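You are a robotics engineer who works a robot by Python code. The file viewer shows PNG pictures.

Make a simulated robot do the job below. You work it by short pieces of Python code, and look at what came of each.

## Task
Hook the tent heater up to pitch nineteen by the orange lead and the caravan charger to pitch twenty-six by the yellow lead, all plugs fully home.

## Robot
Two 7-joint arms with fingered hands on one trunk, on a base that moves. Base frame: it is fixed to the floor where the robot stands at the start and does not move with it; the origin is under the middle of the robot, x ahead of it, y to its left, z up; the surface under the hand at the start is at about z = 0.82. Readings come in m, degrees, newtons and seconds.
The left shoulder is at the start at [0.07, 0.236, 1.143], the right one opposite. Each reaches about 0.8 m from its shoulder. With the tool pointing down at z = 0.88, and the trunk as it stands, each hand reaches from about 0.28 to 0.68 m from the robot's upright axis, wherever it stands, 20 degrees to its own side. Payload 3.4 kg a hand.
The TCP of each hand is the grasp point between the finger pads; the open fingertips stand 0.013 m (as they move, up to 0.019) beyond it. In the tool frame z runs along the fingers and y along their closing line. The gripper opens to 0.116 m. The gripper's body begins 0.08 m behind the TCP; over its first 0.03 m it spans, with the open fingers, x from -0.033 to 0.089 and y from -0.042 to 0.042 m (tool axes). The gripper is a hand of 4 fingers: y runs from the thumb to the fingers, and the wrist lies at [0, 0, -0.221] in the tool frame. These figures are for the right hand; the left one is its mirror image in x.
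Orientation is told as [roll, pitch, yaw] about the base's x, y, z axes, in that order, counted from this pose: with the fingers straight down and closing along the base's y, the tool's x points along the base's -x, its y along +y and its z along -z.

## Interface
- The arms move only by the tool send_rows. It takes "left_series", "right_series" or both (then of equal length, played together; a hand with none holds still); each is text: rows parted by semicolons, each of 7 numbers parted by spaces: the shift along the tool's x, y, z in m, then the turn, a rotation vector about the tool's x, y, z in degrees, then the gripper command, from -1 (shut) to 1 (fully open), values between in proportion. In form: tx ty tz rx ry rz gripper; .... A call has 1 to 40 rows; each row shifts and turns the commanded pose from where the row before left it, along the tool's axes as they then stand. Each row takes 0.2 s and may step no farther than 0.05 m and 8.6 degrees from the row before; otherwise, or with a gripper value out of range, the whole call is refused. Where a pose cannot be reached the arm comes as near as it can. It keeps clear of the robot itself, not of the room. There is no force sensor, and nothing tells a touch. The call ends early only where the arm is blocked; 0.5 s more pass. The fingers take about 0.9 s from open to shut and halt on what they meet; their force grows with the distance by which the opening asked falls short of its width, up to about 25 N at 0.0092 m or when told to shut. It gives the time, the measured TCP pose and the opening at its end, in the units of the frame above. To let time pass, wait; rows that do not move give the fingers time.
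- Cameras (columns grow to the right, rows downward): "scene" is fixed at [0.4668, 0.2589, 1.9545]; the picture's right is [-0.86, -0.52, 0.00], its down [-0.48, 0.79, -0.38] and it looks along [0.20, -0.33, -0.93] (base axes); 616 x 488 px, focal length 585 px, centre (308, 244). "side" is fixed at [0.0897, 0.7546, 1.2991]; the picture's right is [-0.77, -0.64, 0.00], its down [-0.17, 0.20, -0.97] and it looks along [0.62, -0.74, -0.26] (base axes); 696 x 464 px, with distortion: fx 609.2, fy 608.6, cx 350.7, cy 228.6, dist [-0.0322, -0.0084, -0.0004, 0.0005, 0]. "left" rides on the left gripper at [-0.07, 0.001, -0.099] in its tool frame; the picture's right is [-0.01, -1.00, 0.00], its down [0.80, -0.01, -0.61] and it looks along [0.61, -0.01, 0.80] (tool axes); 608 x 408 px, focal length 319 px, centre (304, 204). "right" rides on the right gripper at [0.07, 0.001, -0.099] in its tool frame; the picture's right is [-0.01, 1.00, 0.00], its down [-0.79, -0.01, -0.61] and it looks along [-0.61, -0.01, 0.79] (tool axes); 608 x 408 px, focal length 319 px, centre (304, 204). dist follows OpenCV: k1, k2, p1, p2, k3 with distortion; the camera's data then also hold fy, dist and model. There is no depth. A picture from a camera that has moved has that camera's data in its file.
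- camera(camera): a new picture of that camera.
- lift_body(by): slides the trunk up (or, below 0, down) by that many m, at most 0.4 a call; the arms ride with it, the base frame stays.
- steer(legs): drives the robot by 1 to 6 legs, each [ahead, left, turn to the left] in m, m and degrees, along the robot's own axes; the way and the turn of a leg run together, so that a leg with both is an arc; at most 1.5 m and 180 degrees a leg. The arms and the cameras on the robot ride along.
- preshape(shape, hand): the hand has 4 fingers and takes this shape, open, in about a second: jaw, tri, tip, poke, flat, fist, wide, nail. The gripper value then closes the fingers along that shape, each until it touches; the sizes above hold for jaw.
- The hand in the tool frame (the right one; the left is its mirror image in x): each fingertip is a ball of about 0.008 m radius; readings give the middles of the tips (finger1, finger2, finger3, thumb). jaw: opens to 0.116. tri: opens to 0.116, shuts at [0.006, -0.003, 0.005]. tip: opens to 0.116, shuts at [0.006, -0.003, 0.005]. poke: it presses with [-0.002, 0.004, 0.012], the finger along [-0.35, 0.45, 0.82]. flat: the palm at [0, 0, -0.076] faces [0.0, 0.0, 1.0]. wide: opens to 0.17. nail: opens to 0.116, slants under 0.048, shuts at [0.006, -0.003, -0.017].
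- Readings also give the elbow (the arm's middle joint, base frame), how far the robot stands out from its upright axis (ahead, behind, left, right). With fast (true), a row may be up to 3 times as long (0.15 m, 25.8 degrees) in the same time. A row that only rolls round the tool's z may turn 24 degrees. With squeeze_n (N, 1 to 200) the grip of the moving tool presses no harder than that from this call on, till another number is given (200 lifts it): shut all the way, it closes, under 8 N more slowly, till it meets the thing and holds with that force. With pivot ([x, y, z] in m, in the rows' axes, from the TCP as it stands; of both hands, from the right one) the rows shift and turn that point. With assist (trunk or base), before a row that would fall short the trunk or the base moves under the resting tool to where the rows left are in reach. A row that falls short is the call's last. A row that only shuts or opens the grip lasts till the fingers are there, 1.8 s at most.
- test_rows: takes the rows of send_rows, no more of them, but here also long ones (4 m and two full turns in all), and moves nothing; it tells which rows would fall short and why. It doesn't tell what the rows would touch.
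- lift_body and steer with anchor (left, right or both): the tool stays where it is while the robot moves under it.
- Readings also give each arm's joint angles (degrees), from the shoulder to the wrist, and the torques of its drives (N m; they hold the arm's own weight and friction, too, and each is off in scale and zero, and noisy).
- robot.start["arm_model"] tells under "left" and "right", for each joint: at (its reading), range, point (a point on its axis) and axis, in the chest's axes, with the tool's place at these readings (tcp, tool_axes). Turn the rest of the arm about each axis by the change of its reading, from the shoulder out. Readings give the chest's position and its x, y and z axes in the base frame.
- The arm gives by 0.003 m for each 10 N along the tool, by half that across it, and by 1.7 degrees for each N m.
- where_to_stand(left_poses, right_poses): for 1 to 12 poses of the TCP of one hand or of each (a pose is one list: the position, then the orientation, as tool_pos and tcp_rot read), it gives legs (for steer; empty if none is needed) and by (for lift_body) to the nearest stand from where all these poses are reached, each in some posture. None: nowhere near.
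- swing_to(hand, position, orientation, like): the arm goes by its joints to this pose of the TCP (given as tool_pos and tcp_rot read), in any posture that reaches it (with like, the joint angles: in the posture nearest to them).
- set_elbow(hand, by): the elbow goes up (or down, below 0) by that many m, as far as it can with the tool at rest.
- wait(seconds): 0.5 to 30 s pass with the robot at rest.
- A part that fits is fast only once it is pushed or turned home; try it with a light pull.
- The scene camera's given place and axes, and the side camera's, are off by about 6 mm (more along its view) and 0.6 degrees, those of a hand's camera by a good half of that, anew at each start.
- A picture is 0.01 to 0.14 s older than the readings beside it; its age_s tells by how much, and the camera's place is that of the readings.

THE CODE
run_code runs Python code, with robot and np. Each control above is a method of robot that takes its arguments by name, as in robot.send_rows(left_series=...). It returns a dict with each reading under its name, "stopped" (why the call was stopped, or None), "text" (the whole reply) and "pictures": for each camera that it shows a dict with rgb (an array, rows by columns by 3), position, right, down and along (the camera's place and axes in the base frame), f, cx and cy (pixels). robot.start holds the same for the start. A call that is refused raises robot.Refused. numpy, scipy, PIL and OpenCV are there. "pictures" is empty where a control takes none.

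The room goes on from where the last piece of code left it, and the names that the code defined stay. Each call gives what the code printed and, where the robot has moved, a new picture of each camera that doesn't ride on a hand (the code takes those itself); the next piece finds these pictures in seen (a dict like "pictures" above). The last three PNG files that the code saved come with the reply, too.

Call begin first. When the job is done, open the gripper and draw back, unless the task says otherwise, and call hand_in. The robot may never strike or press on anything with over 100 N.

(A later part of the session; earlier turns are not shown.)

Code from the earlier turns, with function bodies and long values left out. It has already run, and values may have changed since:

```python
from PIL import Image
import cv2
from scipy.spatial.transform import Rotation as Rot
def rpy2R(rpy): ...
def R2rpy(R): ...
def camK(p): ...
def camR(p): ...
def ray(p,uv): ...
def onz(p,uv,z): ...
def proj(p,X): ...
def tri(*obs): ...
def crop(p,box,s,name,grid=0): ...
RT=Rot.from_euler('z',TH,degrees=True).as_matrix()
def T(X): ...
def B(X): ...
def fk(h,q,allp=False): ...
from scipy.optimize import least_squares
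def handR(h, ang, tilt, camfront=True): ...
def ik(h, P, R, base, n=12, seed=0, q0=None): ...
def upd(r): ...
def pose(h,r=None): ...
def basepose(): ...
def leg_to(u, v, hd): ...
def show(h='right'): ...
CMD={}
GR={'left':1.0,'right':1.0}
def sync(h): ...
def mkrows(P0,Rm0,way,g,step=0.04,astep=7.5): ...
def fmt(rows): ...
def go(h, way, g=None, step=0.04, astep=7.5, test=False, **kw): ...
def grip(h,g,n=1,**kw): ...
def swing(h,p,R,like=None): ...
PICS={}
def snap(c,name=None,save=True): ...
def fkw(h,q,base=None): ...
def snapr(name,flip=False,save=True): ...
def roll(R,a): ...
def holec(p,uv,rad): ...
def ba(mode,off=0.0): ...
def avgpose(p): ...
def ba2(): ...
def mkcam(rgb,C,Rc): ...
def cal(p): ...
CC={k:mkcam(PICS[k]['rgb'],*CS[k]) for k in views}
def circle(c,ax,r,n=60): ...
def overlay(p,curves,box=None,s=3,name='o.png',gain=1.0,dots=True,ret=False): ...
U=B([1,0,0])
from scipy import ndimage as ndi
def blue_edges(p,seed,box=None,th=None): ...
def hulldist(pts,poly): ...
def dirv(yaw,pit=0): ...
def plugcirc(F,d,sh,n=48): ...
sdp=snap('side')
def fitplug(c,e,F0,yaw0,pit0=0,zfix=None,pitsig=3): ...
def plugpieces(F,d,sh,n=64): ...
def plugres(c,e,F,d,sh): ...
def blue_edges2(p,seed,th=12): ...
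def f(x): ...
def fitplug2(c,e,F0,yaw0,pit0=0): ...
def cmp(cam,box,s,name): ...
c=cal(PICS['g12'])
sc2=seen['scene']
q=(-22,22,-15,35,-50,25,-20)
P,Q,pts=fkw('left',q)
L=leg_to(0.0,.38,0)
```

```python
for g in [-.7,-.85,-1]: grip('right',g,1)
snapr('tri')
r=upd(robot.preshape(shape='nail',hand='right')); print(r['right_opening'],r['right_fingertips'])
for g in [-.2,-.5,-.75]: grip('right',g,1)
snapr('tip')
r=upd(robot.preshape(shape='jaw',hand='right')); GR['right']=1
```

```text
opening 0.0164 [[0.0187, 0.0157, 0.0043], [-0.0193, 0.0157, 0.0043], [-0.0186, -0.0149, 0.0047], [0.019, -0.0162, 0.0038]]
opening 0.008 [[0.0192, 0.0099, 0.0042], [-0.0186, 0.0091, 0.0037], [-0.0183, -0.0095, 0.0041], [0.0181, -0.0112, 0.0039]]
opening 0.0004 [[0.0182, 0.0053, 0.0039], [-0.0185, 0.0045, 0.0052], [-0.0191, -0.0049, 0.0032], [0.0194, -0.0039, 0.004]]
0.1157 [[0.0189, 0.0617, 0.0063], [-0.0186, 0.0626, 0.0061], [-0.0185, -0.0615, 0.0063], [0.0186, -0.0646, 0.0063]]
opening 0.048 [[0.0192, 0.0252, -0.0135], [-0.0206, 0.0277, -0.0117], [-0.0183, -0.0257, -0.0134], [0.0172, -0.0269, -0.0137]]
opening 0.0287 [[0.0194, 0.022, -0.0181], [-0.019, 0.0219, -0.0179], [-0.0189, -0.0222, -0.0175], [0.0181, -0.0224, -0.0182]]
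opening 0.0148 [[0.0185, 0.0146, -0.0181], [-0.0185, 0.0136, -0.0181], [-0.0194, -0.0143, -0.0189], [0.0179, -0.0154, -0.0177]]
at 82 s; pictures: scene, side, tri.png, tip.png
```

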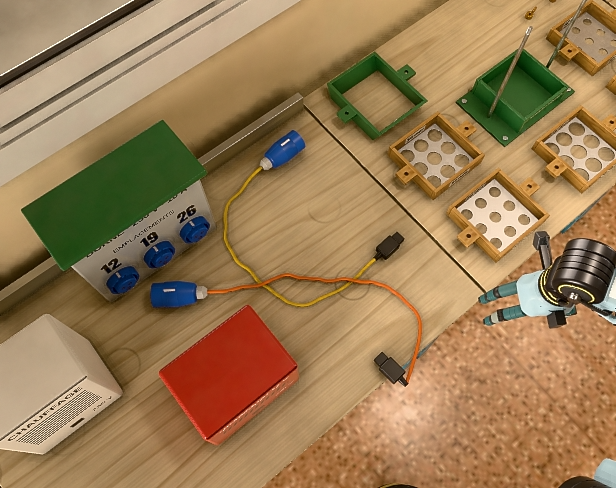

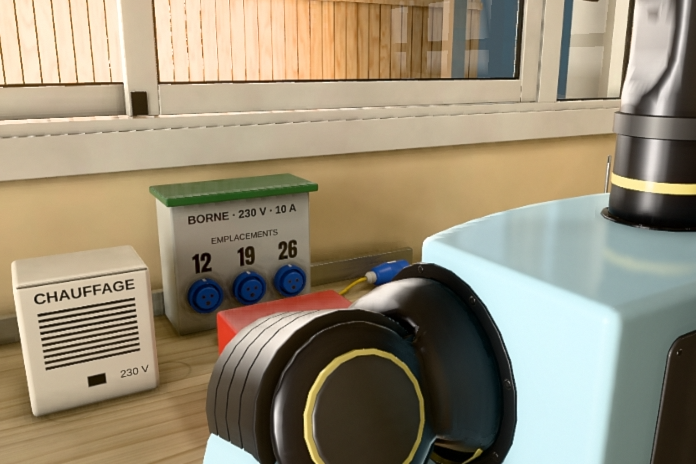

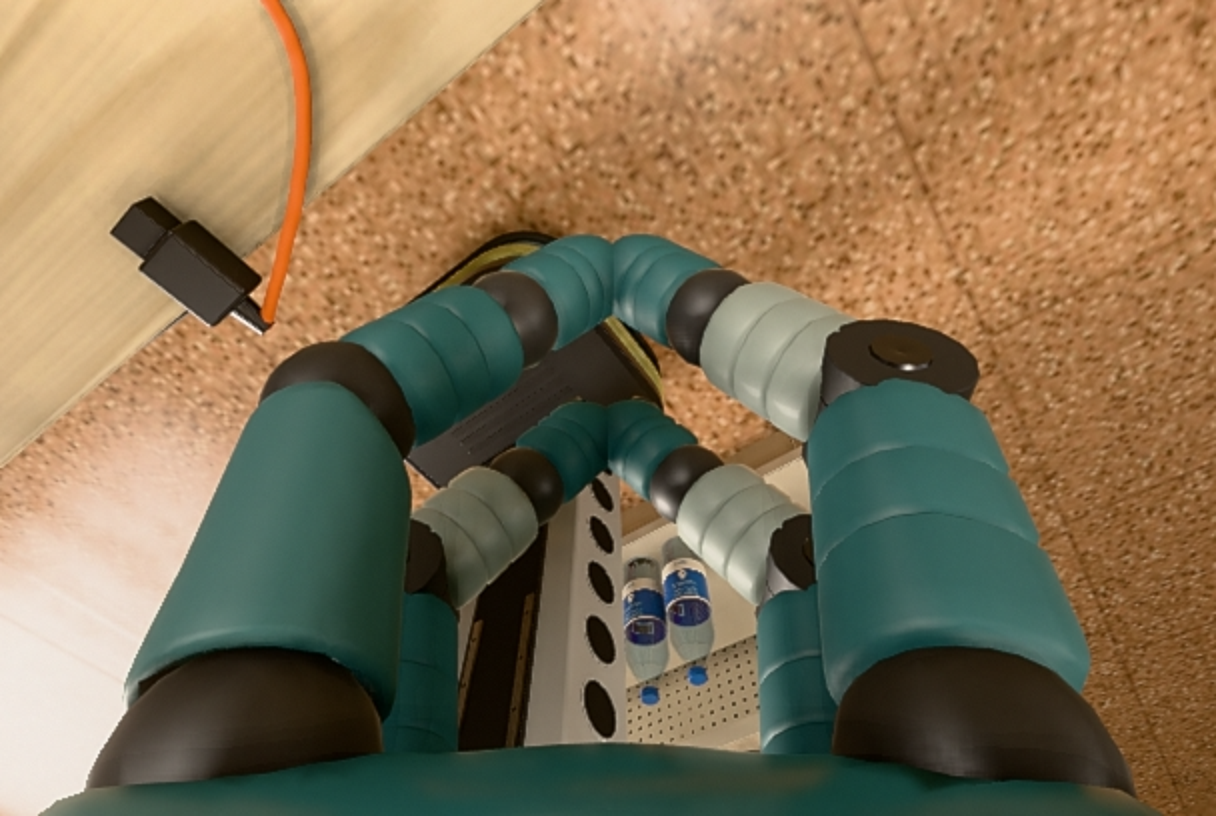

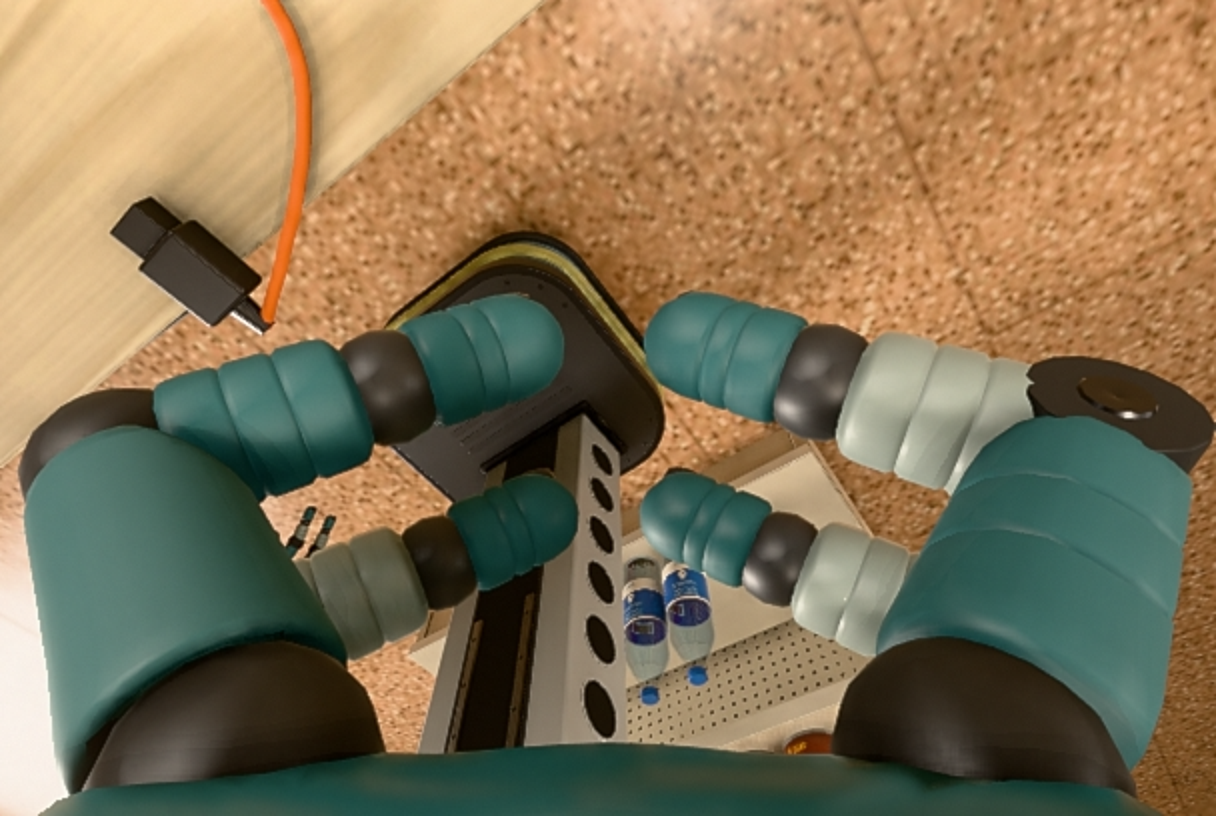

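```python
sync('right')
go('right',[([.38,.10,1.0],handR('right',-10,10)),([.41,.15,.91],handR('right',10,25))]);show();snapr('i1')
R1=handR('right',10,8)
go('right',[([.41,.15,.93],roll(R1,90))],astep=8);show();snapr('i2',save=False)
go('right',[([.41,.15,.88],roll(R1,90))],astep=8);show();snapr('i3')
go('right',[([.39,.15,.885],handR('right',10,8,False))],astep=8);show();snapr('i4')
```

```text
err mm [-1.4 -0.8 -1. ] deg [-0.29  0.05 -0.03]
right T [0.4086 0.1492 0.909 ] z [ 0.415  0.069 -0.907] x [0.893 0.159 0.421] open 0.1161 q [93.9, 81.0, -100.6, 141.1, -115.2, 70.4, -34.7] elbow [ 0.143 -0.117  1.138] base [-0.001  0.379  0.7  ] chest z 1.1368 t 84.7
err mm [ 2.8  0.7 -1.5] deg [-0.08 -0.12  0.  ]
right T [0.4128 0.1507 0.9285] z [ 0.139  0.023 -0.99 ] x [ 0.174 -0.985  0.002] open 0.1161 q [100.9, 69.3, -99.4, 127.1, -92.7, 83.0, 48.6] elbow [ 0.195 -0.099  1.154] base [-0.001  0.379  0.7  ] chest z 1.136 t 88.0
err mm [ 0.5 -0.3  0.3] deg [-0.08 -0.12  0.1 ]
right T [0.4105 0.1497 0.8803] z [ 0.139  0.023 -0.99 ] x [ 0.175 -0.985  0.002] open 0.1161 q [94.9, 69.3, -102.6, 127.1, -99.9, 77.3, 49.7] elbow [ 0.197 -0.098  1.143] base [-0.001  0.379  0.7  ] chest z 1.136 t 89.7
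err mm [ 1.4 -1.2 -2.9] deg [-0.1  -0.02 -0.01]
right T [0.3914 0.1488 0.8821] z [ 0.137  0.022 -0.99 ] x [-0.975 -0.172 -0.139] open 0.1161 q [90.9, 72.1, -98.3, 131.3, -101.1, 79.2, 141.1] elbow [ 0.182 -0.102  1.136] base [-0.001  0.379  0.7  ] chest z 1.138 t 92.6
at 93 s; pictures: scene, side, i1.png, i3.png, i4.png
```

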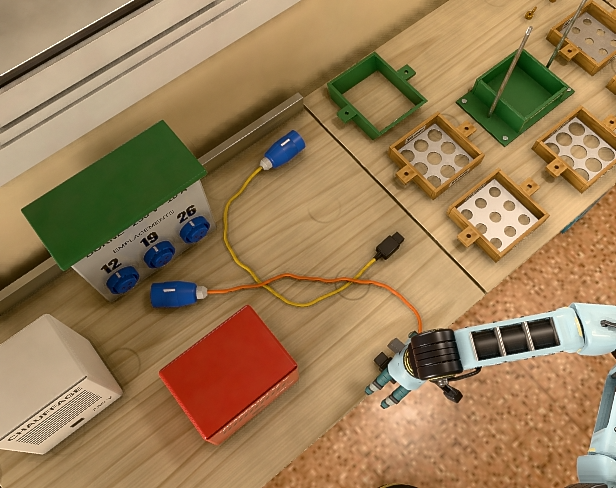

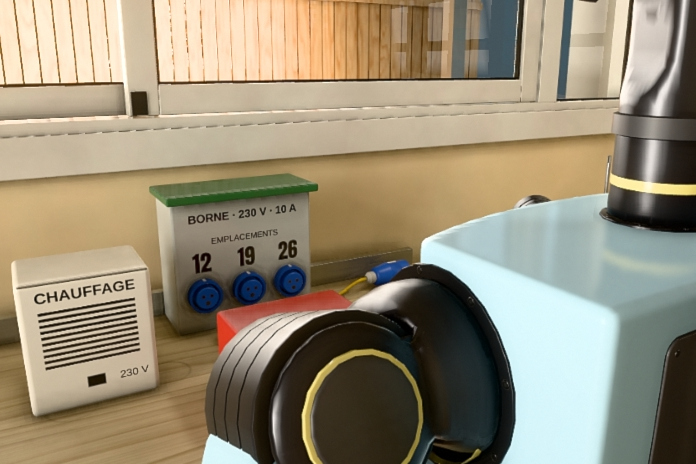

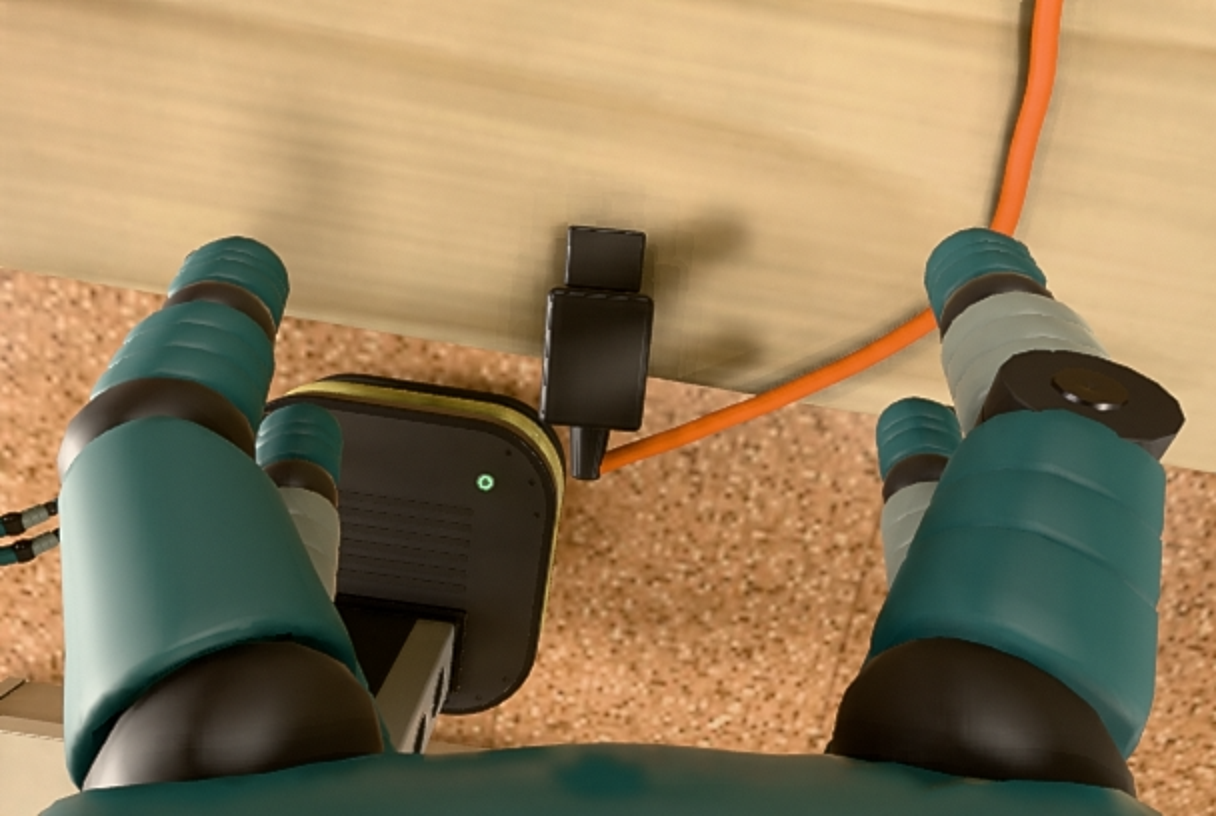

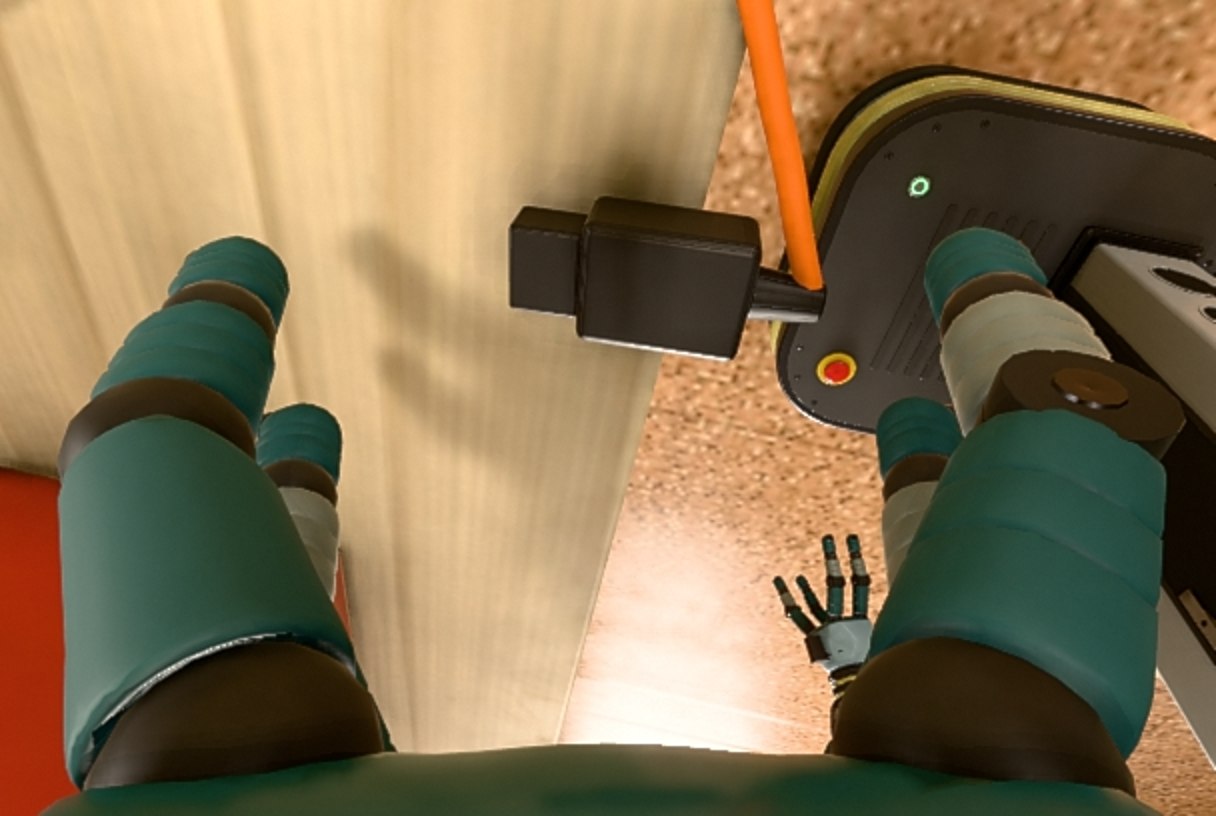

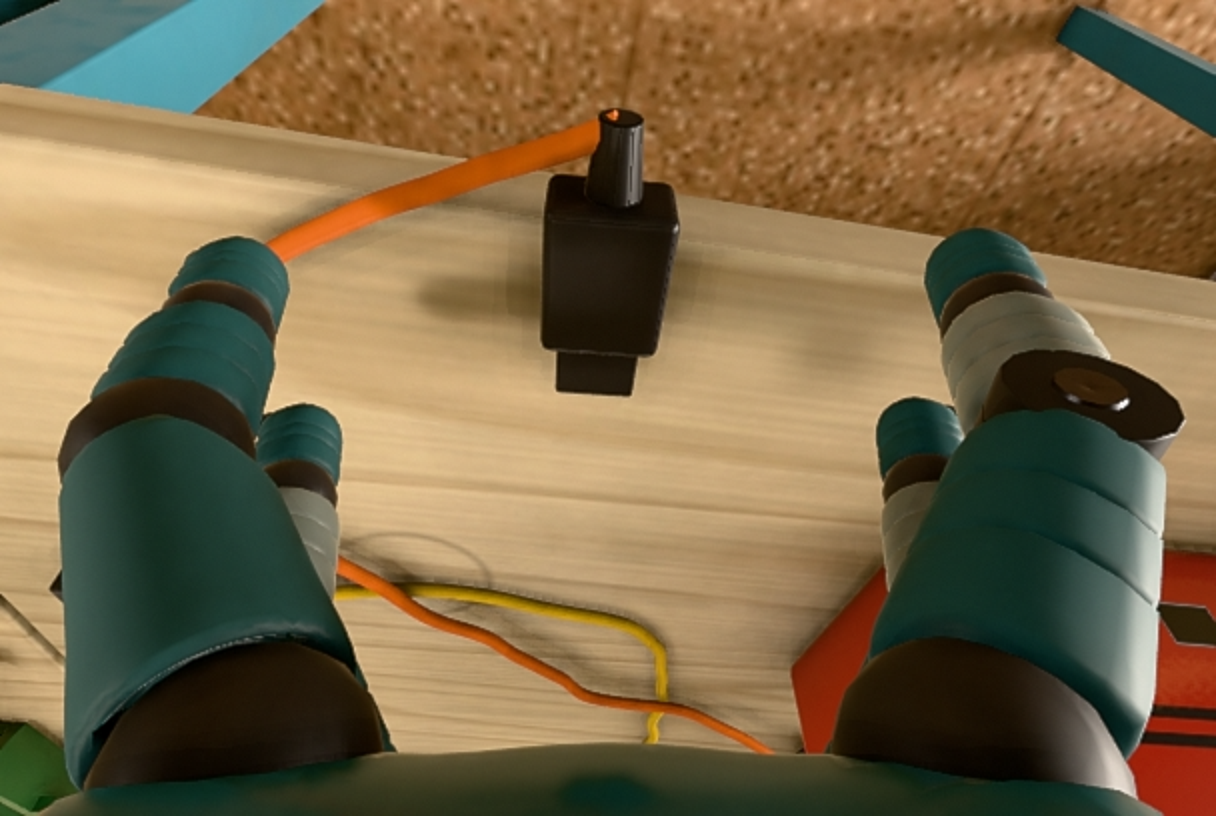

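```python
def dark_edges(p,seed,th=75,outmin=95,box=None,teal=False):
    a=p['rgb'].astype(float); f=a.max(2)
    big=cv2.resize(f,None,fx=4,fy=4,interpolation=cv2.INTER_CUBIC); m=big<th
    if box is not None:
        mm=np.zeros_like(m); mm[box[1]*4:box[3]*4,box[0]*4:box[2]*4]=1; m&=mm
    lab,n=ndi.label(m); l=lab[int(seed[1]*4),int(seed[0]*4)]; assert l>0
    m=ndi.binary_fill_holes(lab==l).astype(np.uint8)
    c=max(cv2.findContours(m,cv2.RETR_EXTERNAL,cv2.CHAIN_APPROX_NONE)[0],key=len)[:,0].astype(float)
    c=(c+.5)/4-.5; t=np.roll(c,-6,0)-np.roll(c,6,0); t/=np.linalg.norm(t,axis=1)[:,None]+1e-9; n=np.c_[-t[:,1],t[:,0]]
    c,n=c[::5],n[::5]
    g=lambda q,i: ndi.map_coordinates(a[...,i],[q[:,1],q[:,0]],order=1,mode='nearest')
    if g(c+2*n,0).mean()<g(c-2*n,0).mean(): n=-n
    ok=(g(c+2.5*n,0)>outmin)&(g(c+2.5*n,0)>g(c+2.5*n,2))
    return c[ok]
def frameR(yaw,pit=0,rol=0): return RT@Rot.from_euler('ZYX',[yaw,-pit,rol],degrees=True).as_matrix()
def boxp(x0,x1,w,h,r=0.0):
    out=[]
    for x,sx in ((x0,1),(x1,-1)):
        for sy in(-1,1):
            for sz in(-1,1):
                c=np.array([x+sx*r,sy*(w/2-r),sz*(h/2-r)])
                if r==0: out.append(c); continue
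                for d in [(1,0,0),(0,1,0),(0,0,1),(.707,.707,0),(.707,0,.707),(0,.707,.707),(.577,.577,.577)]:
                    out.append(c+r*np.array(d)*[-sx,sy,sz])
    return np.array(out)
def iecpieces(F,R,sh):
    # F: middle of the body's front face
    L,W,H,nl,nw,nh,bl,b0,b1=sh; ex=np.array([1.,0,0])
    ps=[boxp(-L,0,W,H,.002),boxp(-.002,nl,nw,nh,.001),np.vstack([circle(-L*ex,ex,b0,16),circle(-(L+bl)*ex,ex,b1,16)])]
    return [F+p@R.T for p in ps]
def iecres(c,e,F,R,sh): return np.min([hulldist(e,proj(c,P)) for P in iecpieces(F,R,sh)],axis=0)
for k in ['i1','i2','i3','i4']: CC[k]=cal(PICS[k])
EI={'i1':dark_edges(CC['i1'],(285,180),90,110,(268,105,335,245)),'i3':dark_edges(CC['i3'],(330,140),95,115,(245,90,383,190)),'i4':dark_edges(CC['i4'],(300,140),70,85,(265,45,345,205))}
ks=list(EI)
def f(x):
    res=[iecres(CC[k],EI[k],B(x[:3]+x[13+3*i:16+3*i]),frameR(x[3]),x[4:13]) for i,k in enumerate(ks)]
    return np.r_[np.concatenate(res),x[13:]/.0008]
x0=np.r_[.425,.152,.8325,7,.038,.03,.024,.018,.023,.016,.018,.006,.0045,np.zeros(9)]
s=least_squares(f,x0,loss='cauchy',f_scale=2.,x_scale=[.001]*3+[1]+[.001]*18)
s=least_squares(f,s.x,loss='cauchy',f_scale=.7,x_scale=[.001]*3+[1]+[.001]*18)
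print(s.x[:13],s.x[13:].reshape(-1,3)*1000,np.median(np.abs(s.fun))); xi=s.x; SI=xi[4:13].copy()
ims=[]
for i,k in enumerate(ks):
    F=B(xi[:3]+xi[13+3*i:16+3*i]); u,v=proj(CC[k],F-.018*U).astype(int); ims.append(overlay(CC[k],iecpieces(F,frameR(xi[3]),SI),(u-85,v-85,u+85,v+85),3,gain=1.6,ret=True))
Image.fromarray(np.hstack(ims)).save('o.png')
```

```text
[0.4226 0.1512 0.8288 4.6351 0.0418 0.0307 0.02   0.018  0.0223 0.0139 0.0185 0.0047 0.0033] [[-0.0658  0.1138 -0.2063]
 [ 1.5128  0.0844  0.1691]
 [-0.123  -0.2219  0.0267]] 0.2995096841705447
at 93 s; pictures: o.png
```

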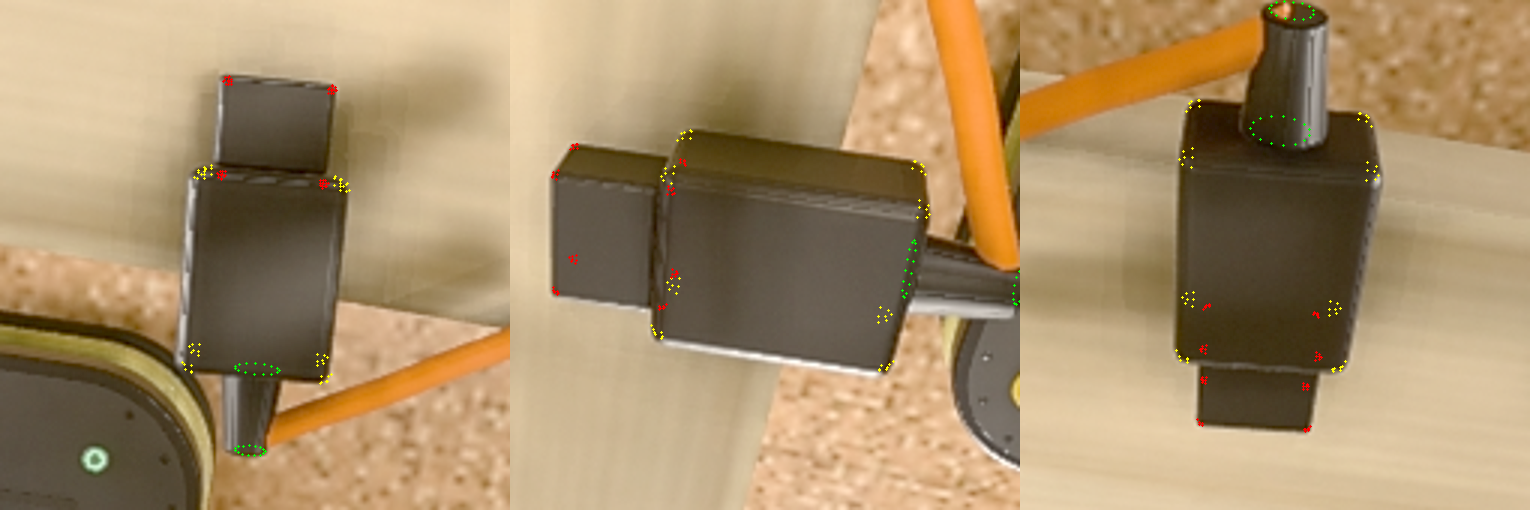

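```python
Fi=xi[:3].copy(); yi=xi[3]
G=Fi-0.010*T(dirv(yi)); G[2]=.838; Ri=handR('right',yi,0,False)
go('right',[(G+[0,0,.035],Ri)],g=-.1,step=.02); snapr('i5',save=False)
def fitiec(c,e,F0,yaw0,pit0=0,rol0=0,sig=(2,2),zfix=None):
    def f(x): return np.r_[iecres(c,e,B(x[:3]),frameR(*x[3:6]),SI),(x[4]-pit0)/sig[0],(x[5]-rol0)/sig[1],0 if zfix is None else (x[2]-zfix)*2000]
    s=least_squares(f,np.r_[F0,yaw0,pit0,rol0],loss='cauchy',f_scale=3,x_scale=[.001]*3+[1,1,1])
    s=least_squares(f,s.x,loss='cauchy',f_scale=.8,x_scale=[.001]*3+[1,1,1]); return s.x,np.median(np.abs(s.fun))
c=cal(PICS['i5']); u,v=proj(c,B(Fi-[.02,0,0])).astype(int)
x,e=fitiec(c,dark_edges(c,(u,v),70,85,(u-50,max(0,v-100),u+50,v+90)),Fi,yi,sig=(.3,.3)); print(x,e, T(c['tool'][0]))
go('right',[(G+[0,0,.012],Ri)],step=.01); snapr('i6'); show()
```

```text
err mm [1.8 0.5 0.3] deg [-0.09 -0.11  0.06]
[0.4239 0.1513 0.8286 5.2748 0.0776 0.3577] 0.5288984273194615 [0.4149 0.15   0.8722]
err mm [ 2.1 -0.4 -1.5] deg [-0.08 -0.21 -0.04]
right T [0.4148 0.15   0.8485] z [ 0.004 -0.001 -1.   ] x [-0.997 -0.08  -0.003] open 0.052 q [88.8, 62.8, -101.4, 117.8, -96.7, 79.2, 141.9] elbow [ 0.224 -0.082  1.131] base [-0.001  0.379  0.7  ] chest z 1.1387 t 94.9
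at 95 s; pictures: scene, side, i6.png
```

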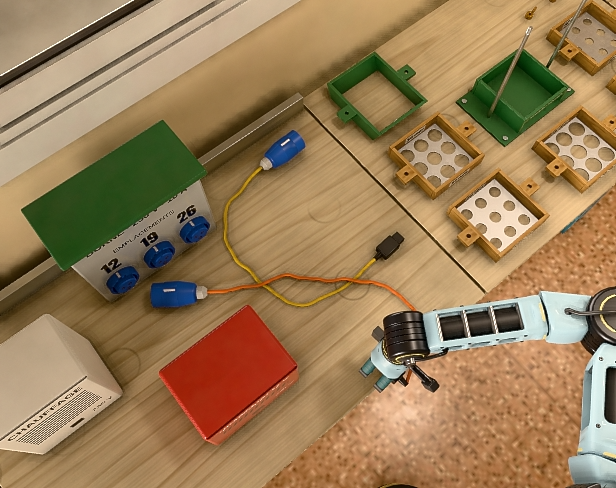

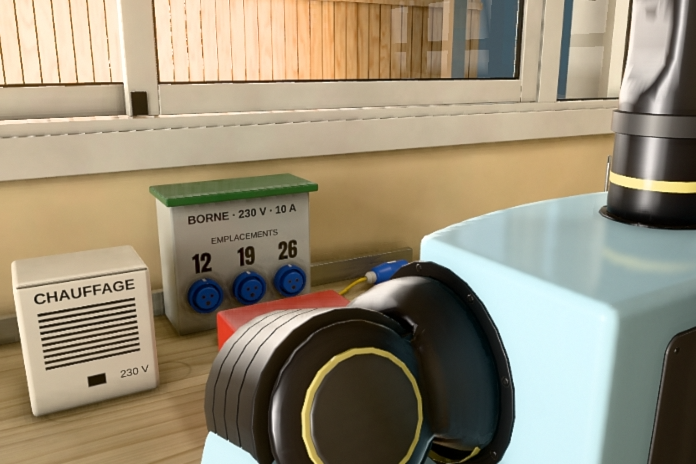

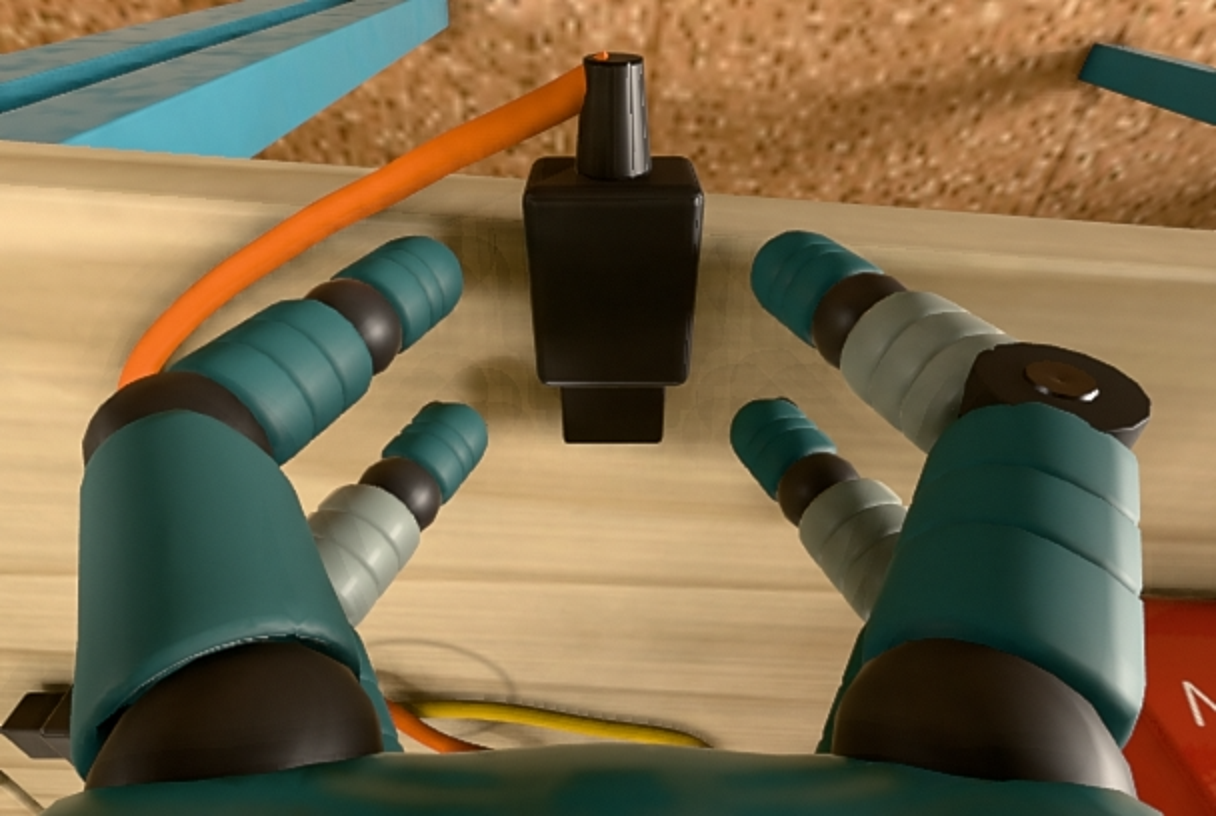

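```python
CMD['right']=(CMD['right'][0]+B([.0015,0,-.0008]),CMD['right'][1])
G=np.array([.4137,.1507,.8365])
go('right',[(G,Ri)],step=.006); snapr('i7',save=False)
grip('right',-.38,1); grip('right',-1,2,squeeze_n=15); snapr('i8'); show()
```

```text
err mm [ 1.5 -0.9 -2.7] deg [-0.1  -0.01 -0.04]
opening 0.0353 [[0.0194, 0.0259, 0.0047], [-0.0193, 0.025, 0.0052], [-0.0192, -0.0256, 0.0052], [0.019, -0.0266, 0.0053]]
opening 0.0247 [[0.0193, 0.023, 0.0044], [-0.0192, 0.0171, 0.0053], [-0.019, -0.0174, 0.0041], [0.0182, -0.02, 0.0041]]
right T [0.4149 0.1487 0.8344] z [ 0.002 -0.002 -1.   ] x [-0.997 -0.08  -0.002] open 0.0247 q [87.1, 62.4, -102.1, 116.9, -98.1, 77.6, 141.8] elbow [ 0.22  -0.081  1.126] base [-0.001  0.379  0.7  ] chest z 1.1387 t 98.4
at 98 s; pictures: scene, side, i8.png
```

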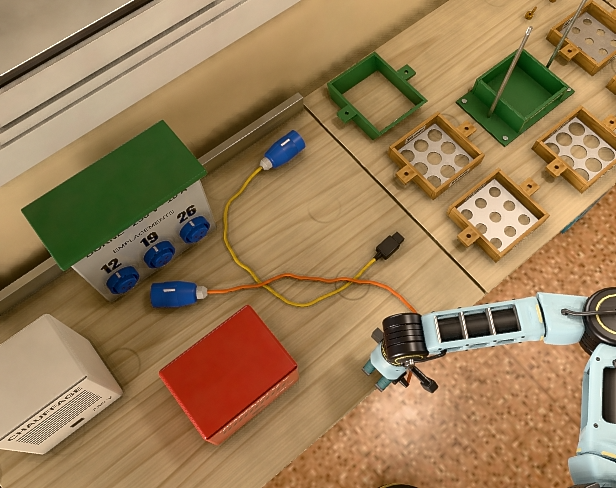

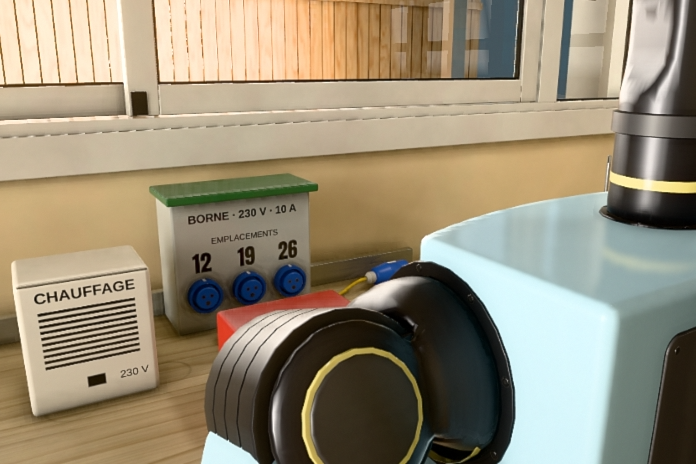

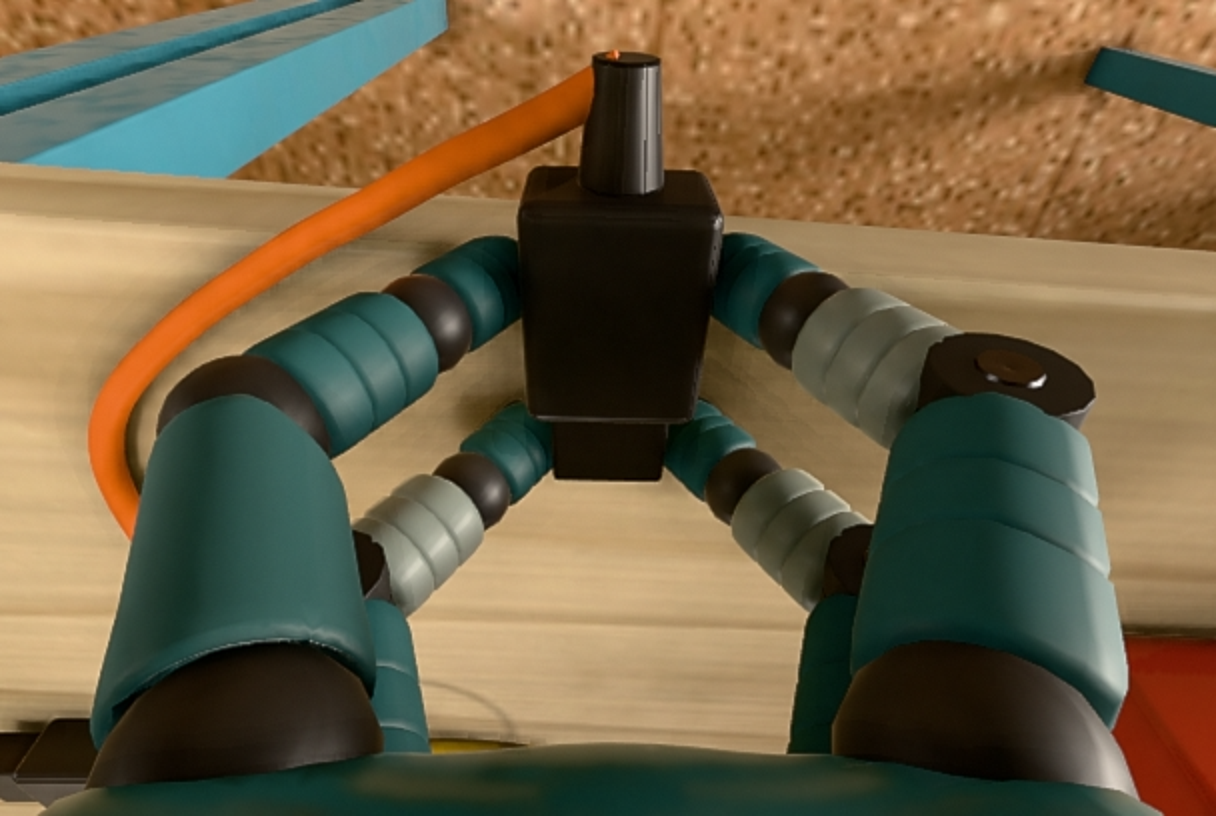

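```python
Ri2=handR('right',80,0,False)
go('right',[(G+[0,0,.018],Ri),([.47,.16,.855],handR('right',45,0,False)),([.535,.155,.855],Ri2),([.535,.155,.838],Ri2)],step=.015,astep=6); show(); snapr('i9')
```

```text
err mm [ 1.9 -0.7 -0.2] deg [-0.23 -0.16 -0.1 ]
right T [0.5369 0.1543 0.8378] z [ 0.003 -0.004 -1.   ] x [-0.175 -0.984  0.003] open 0.0246 q [86.5, 43.4, -99.2, 83.1, -91.5, 78.2, 50.9] elbow [ 0.293 -0.016  1.12 ] base [-0.001  0.379  0.7  ] chest z 1.1392 t 102.4
at 102 s; pictures: scene, side, i9.png
```

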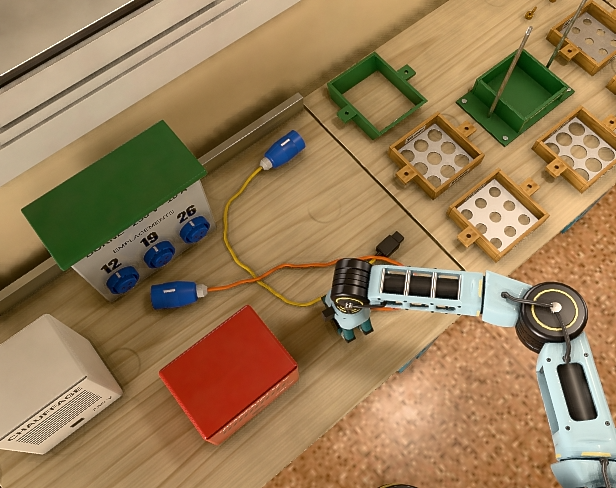

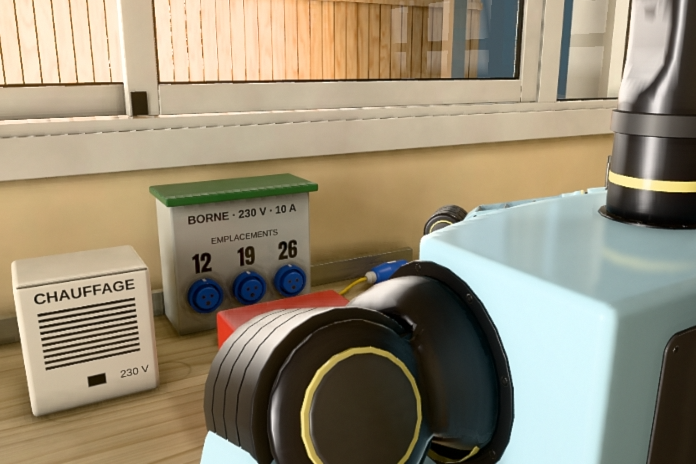

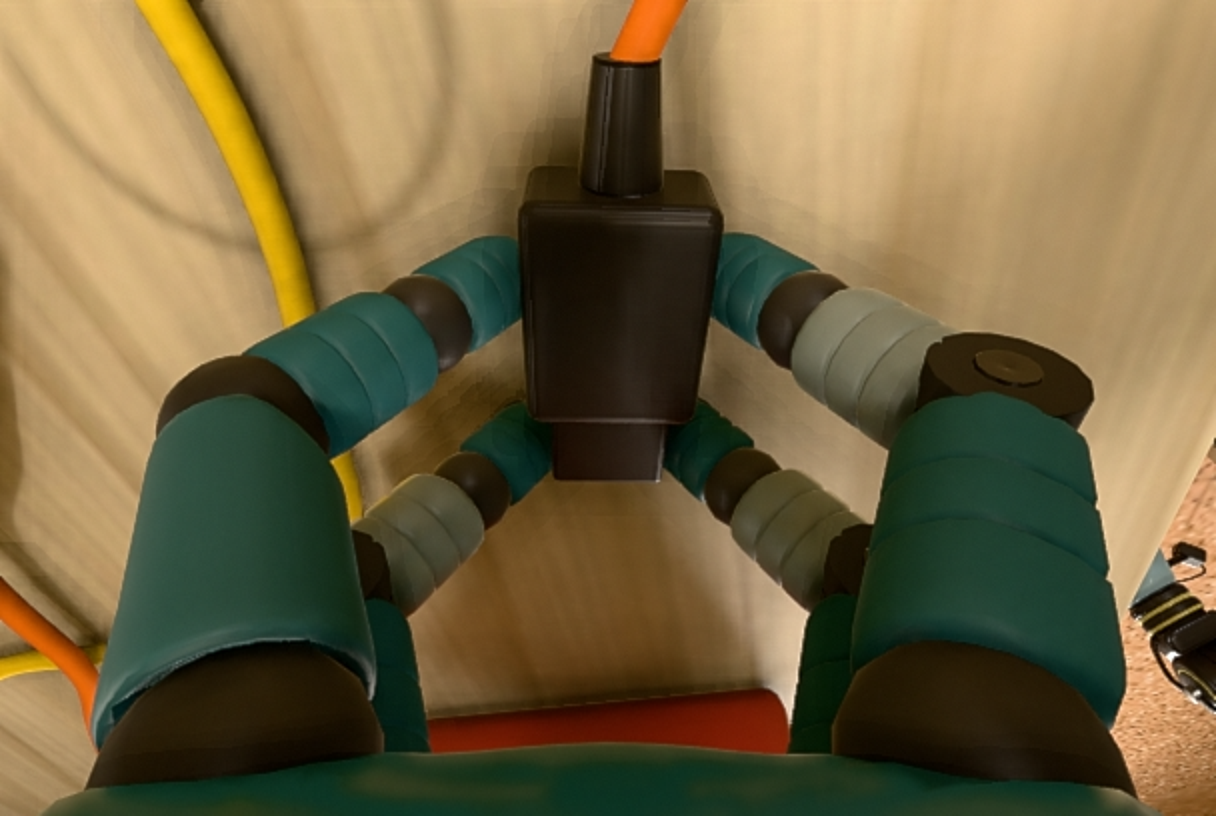

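```python
go('right',[([.535,.155,.8355],Ri2)],step=.003)
rows=[[0]*6+[g] for g in np.linspace(-.55,-.1,5)]
r=upd(robot.send_rows(right_series=fmt(rows))); GR['right']=-.1
robot.wait(seconds=1); snapr('i10')
```

```text
err mm [ 1.6 -1.3  0.1] deg [-0.23 -0.16 -0.1 ]
at 106 s; pictures: scene, side, i10.png
```

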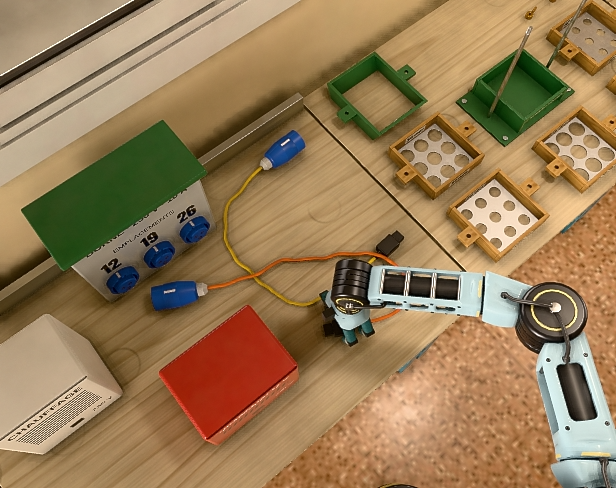

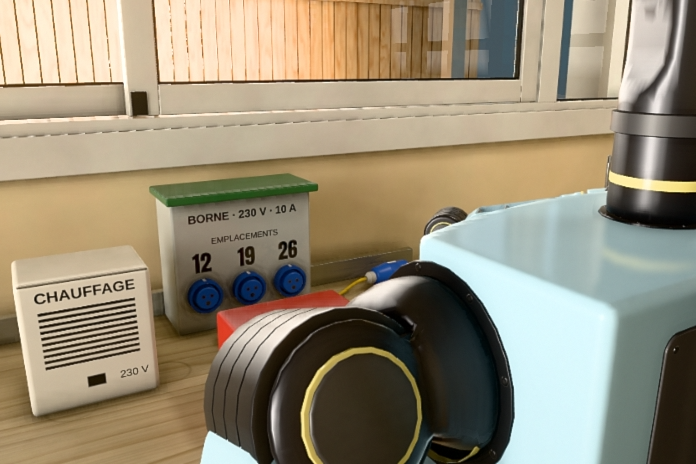

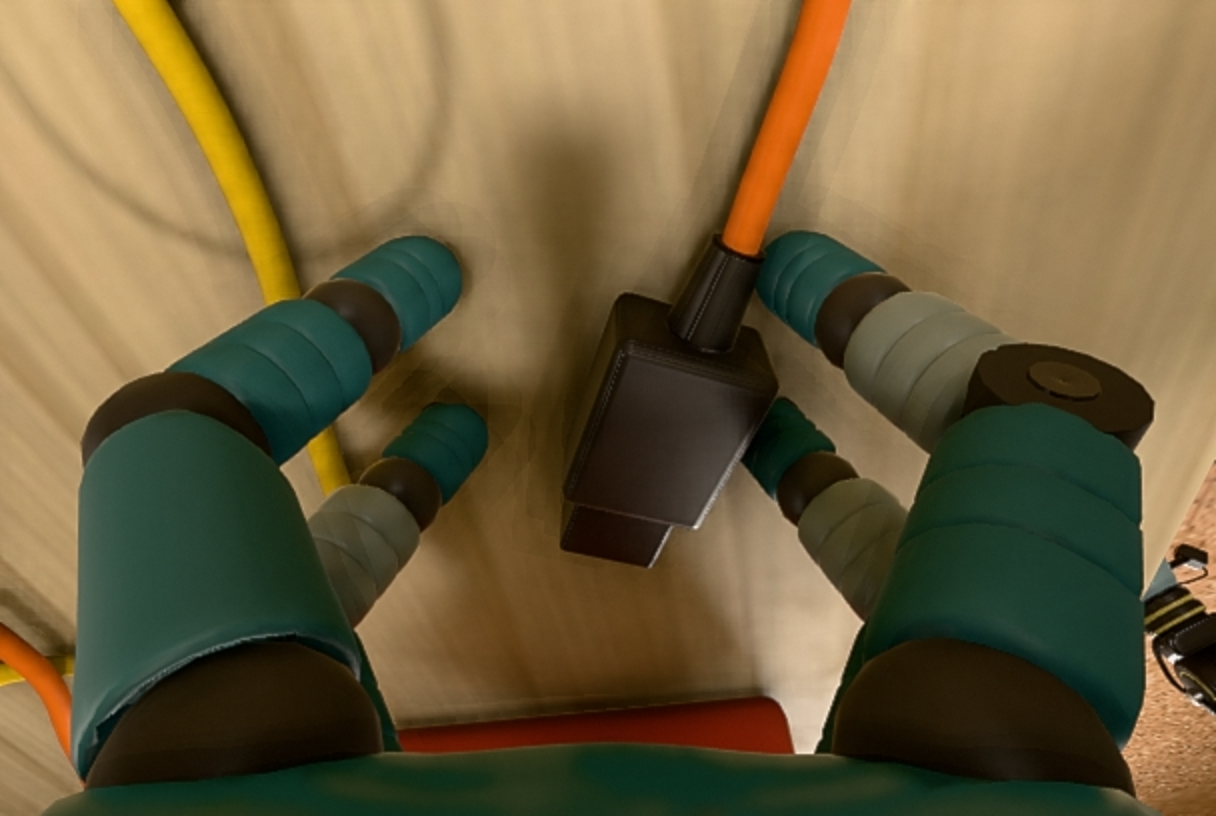

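```python
c=cal(PICS['i10'])
e=dark_edges(c,(335,220),80,90,(275,110,395,290))
x,er=fitiec(c,e,[.525,.195,.83],95,sig=(2,4)); print(x,er,T(c['tool'][0]))
overlay(c,iecpieces(B(x[:3]),frameR(*x[3:6]),SI),(230,90,430,310),4,'o.png',1.6)
# hand outline from the earlier side picture
Pg,Rg_=CC['g2']['tool']
def toolplane(p,uv,P,R,y=0):
    o,v=ray(p,uv); o=R.T@(o-P); v=R.T@v; return o+v*(y-o[1])/v[1]
for n,uv in [('box a',(410.6,217.4)),('box b',(406,229)),('box root',(405,214)),('cam a',(352,189)),('cam b',(354,200)),('ring l',(382,190)),('ring r',(411,200)),('wrist',(404,160))]:
    print(n,toolplane(sdp,uv,Pg,Rg_))
tips=np.array([[.019,.033,.005],[-.019,.033,.005],[-.019,-.033,.005],[.019,-.033,.005],[0,0,-.221]])@Rg_.T+Pg
print((proj(sdp,tips)-[310,120])*5)
```

```text
[  0.5333   0.1657   0.8456  66.3471  20.541  -11.2711] 4.845846079188391 [0.5367 0.1535 0.8344]
box a [-0.0581  0.     -0.1197]
box b [-0.0611  0.     -0.0942]
box root [-0.0423  0.     -0.1203]
cam a [ 0.0911  0.     -0.1141]
cam b [ 0.0763  0.     -0.0971]
ring l [ 0.031   0.     -0.1405]
ring r [-0.0397  0.     -0.1513]
wrist [ 0.0177  0.     -0.214 ]
[[183.1945 664.5091]
 [255.8699 698.8059]
 [326.192  744.9862]
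 [251.0127 709.7122]
 [511.0157 204.2626]]
at 106 s; pictures: o.png
```

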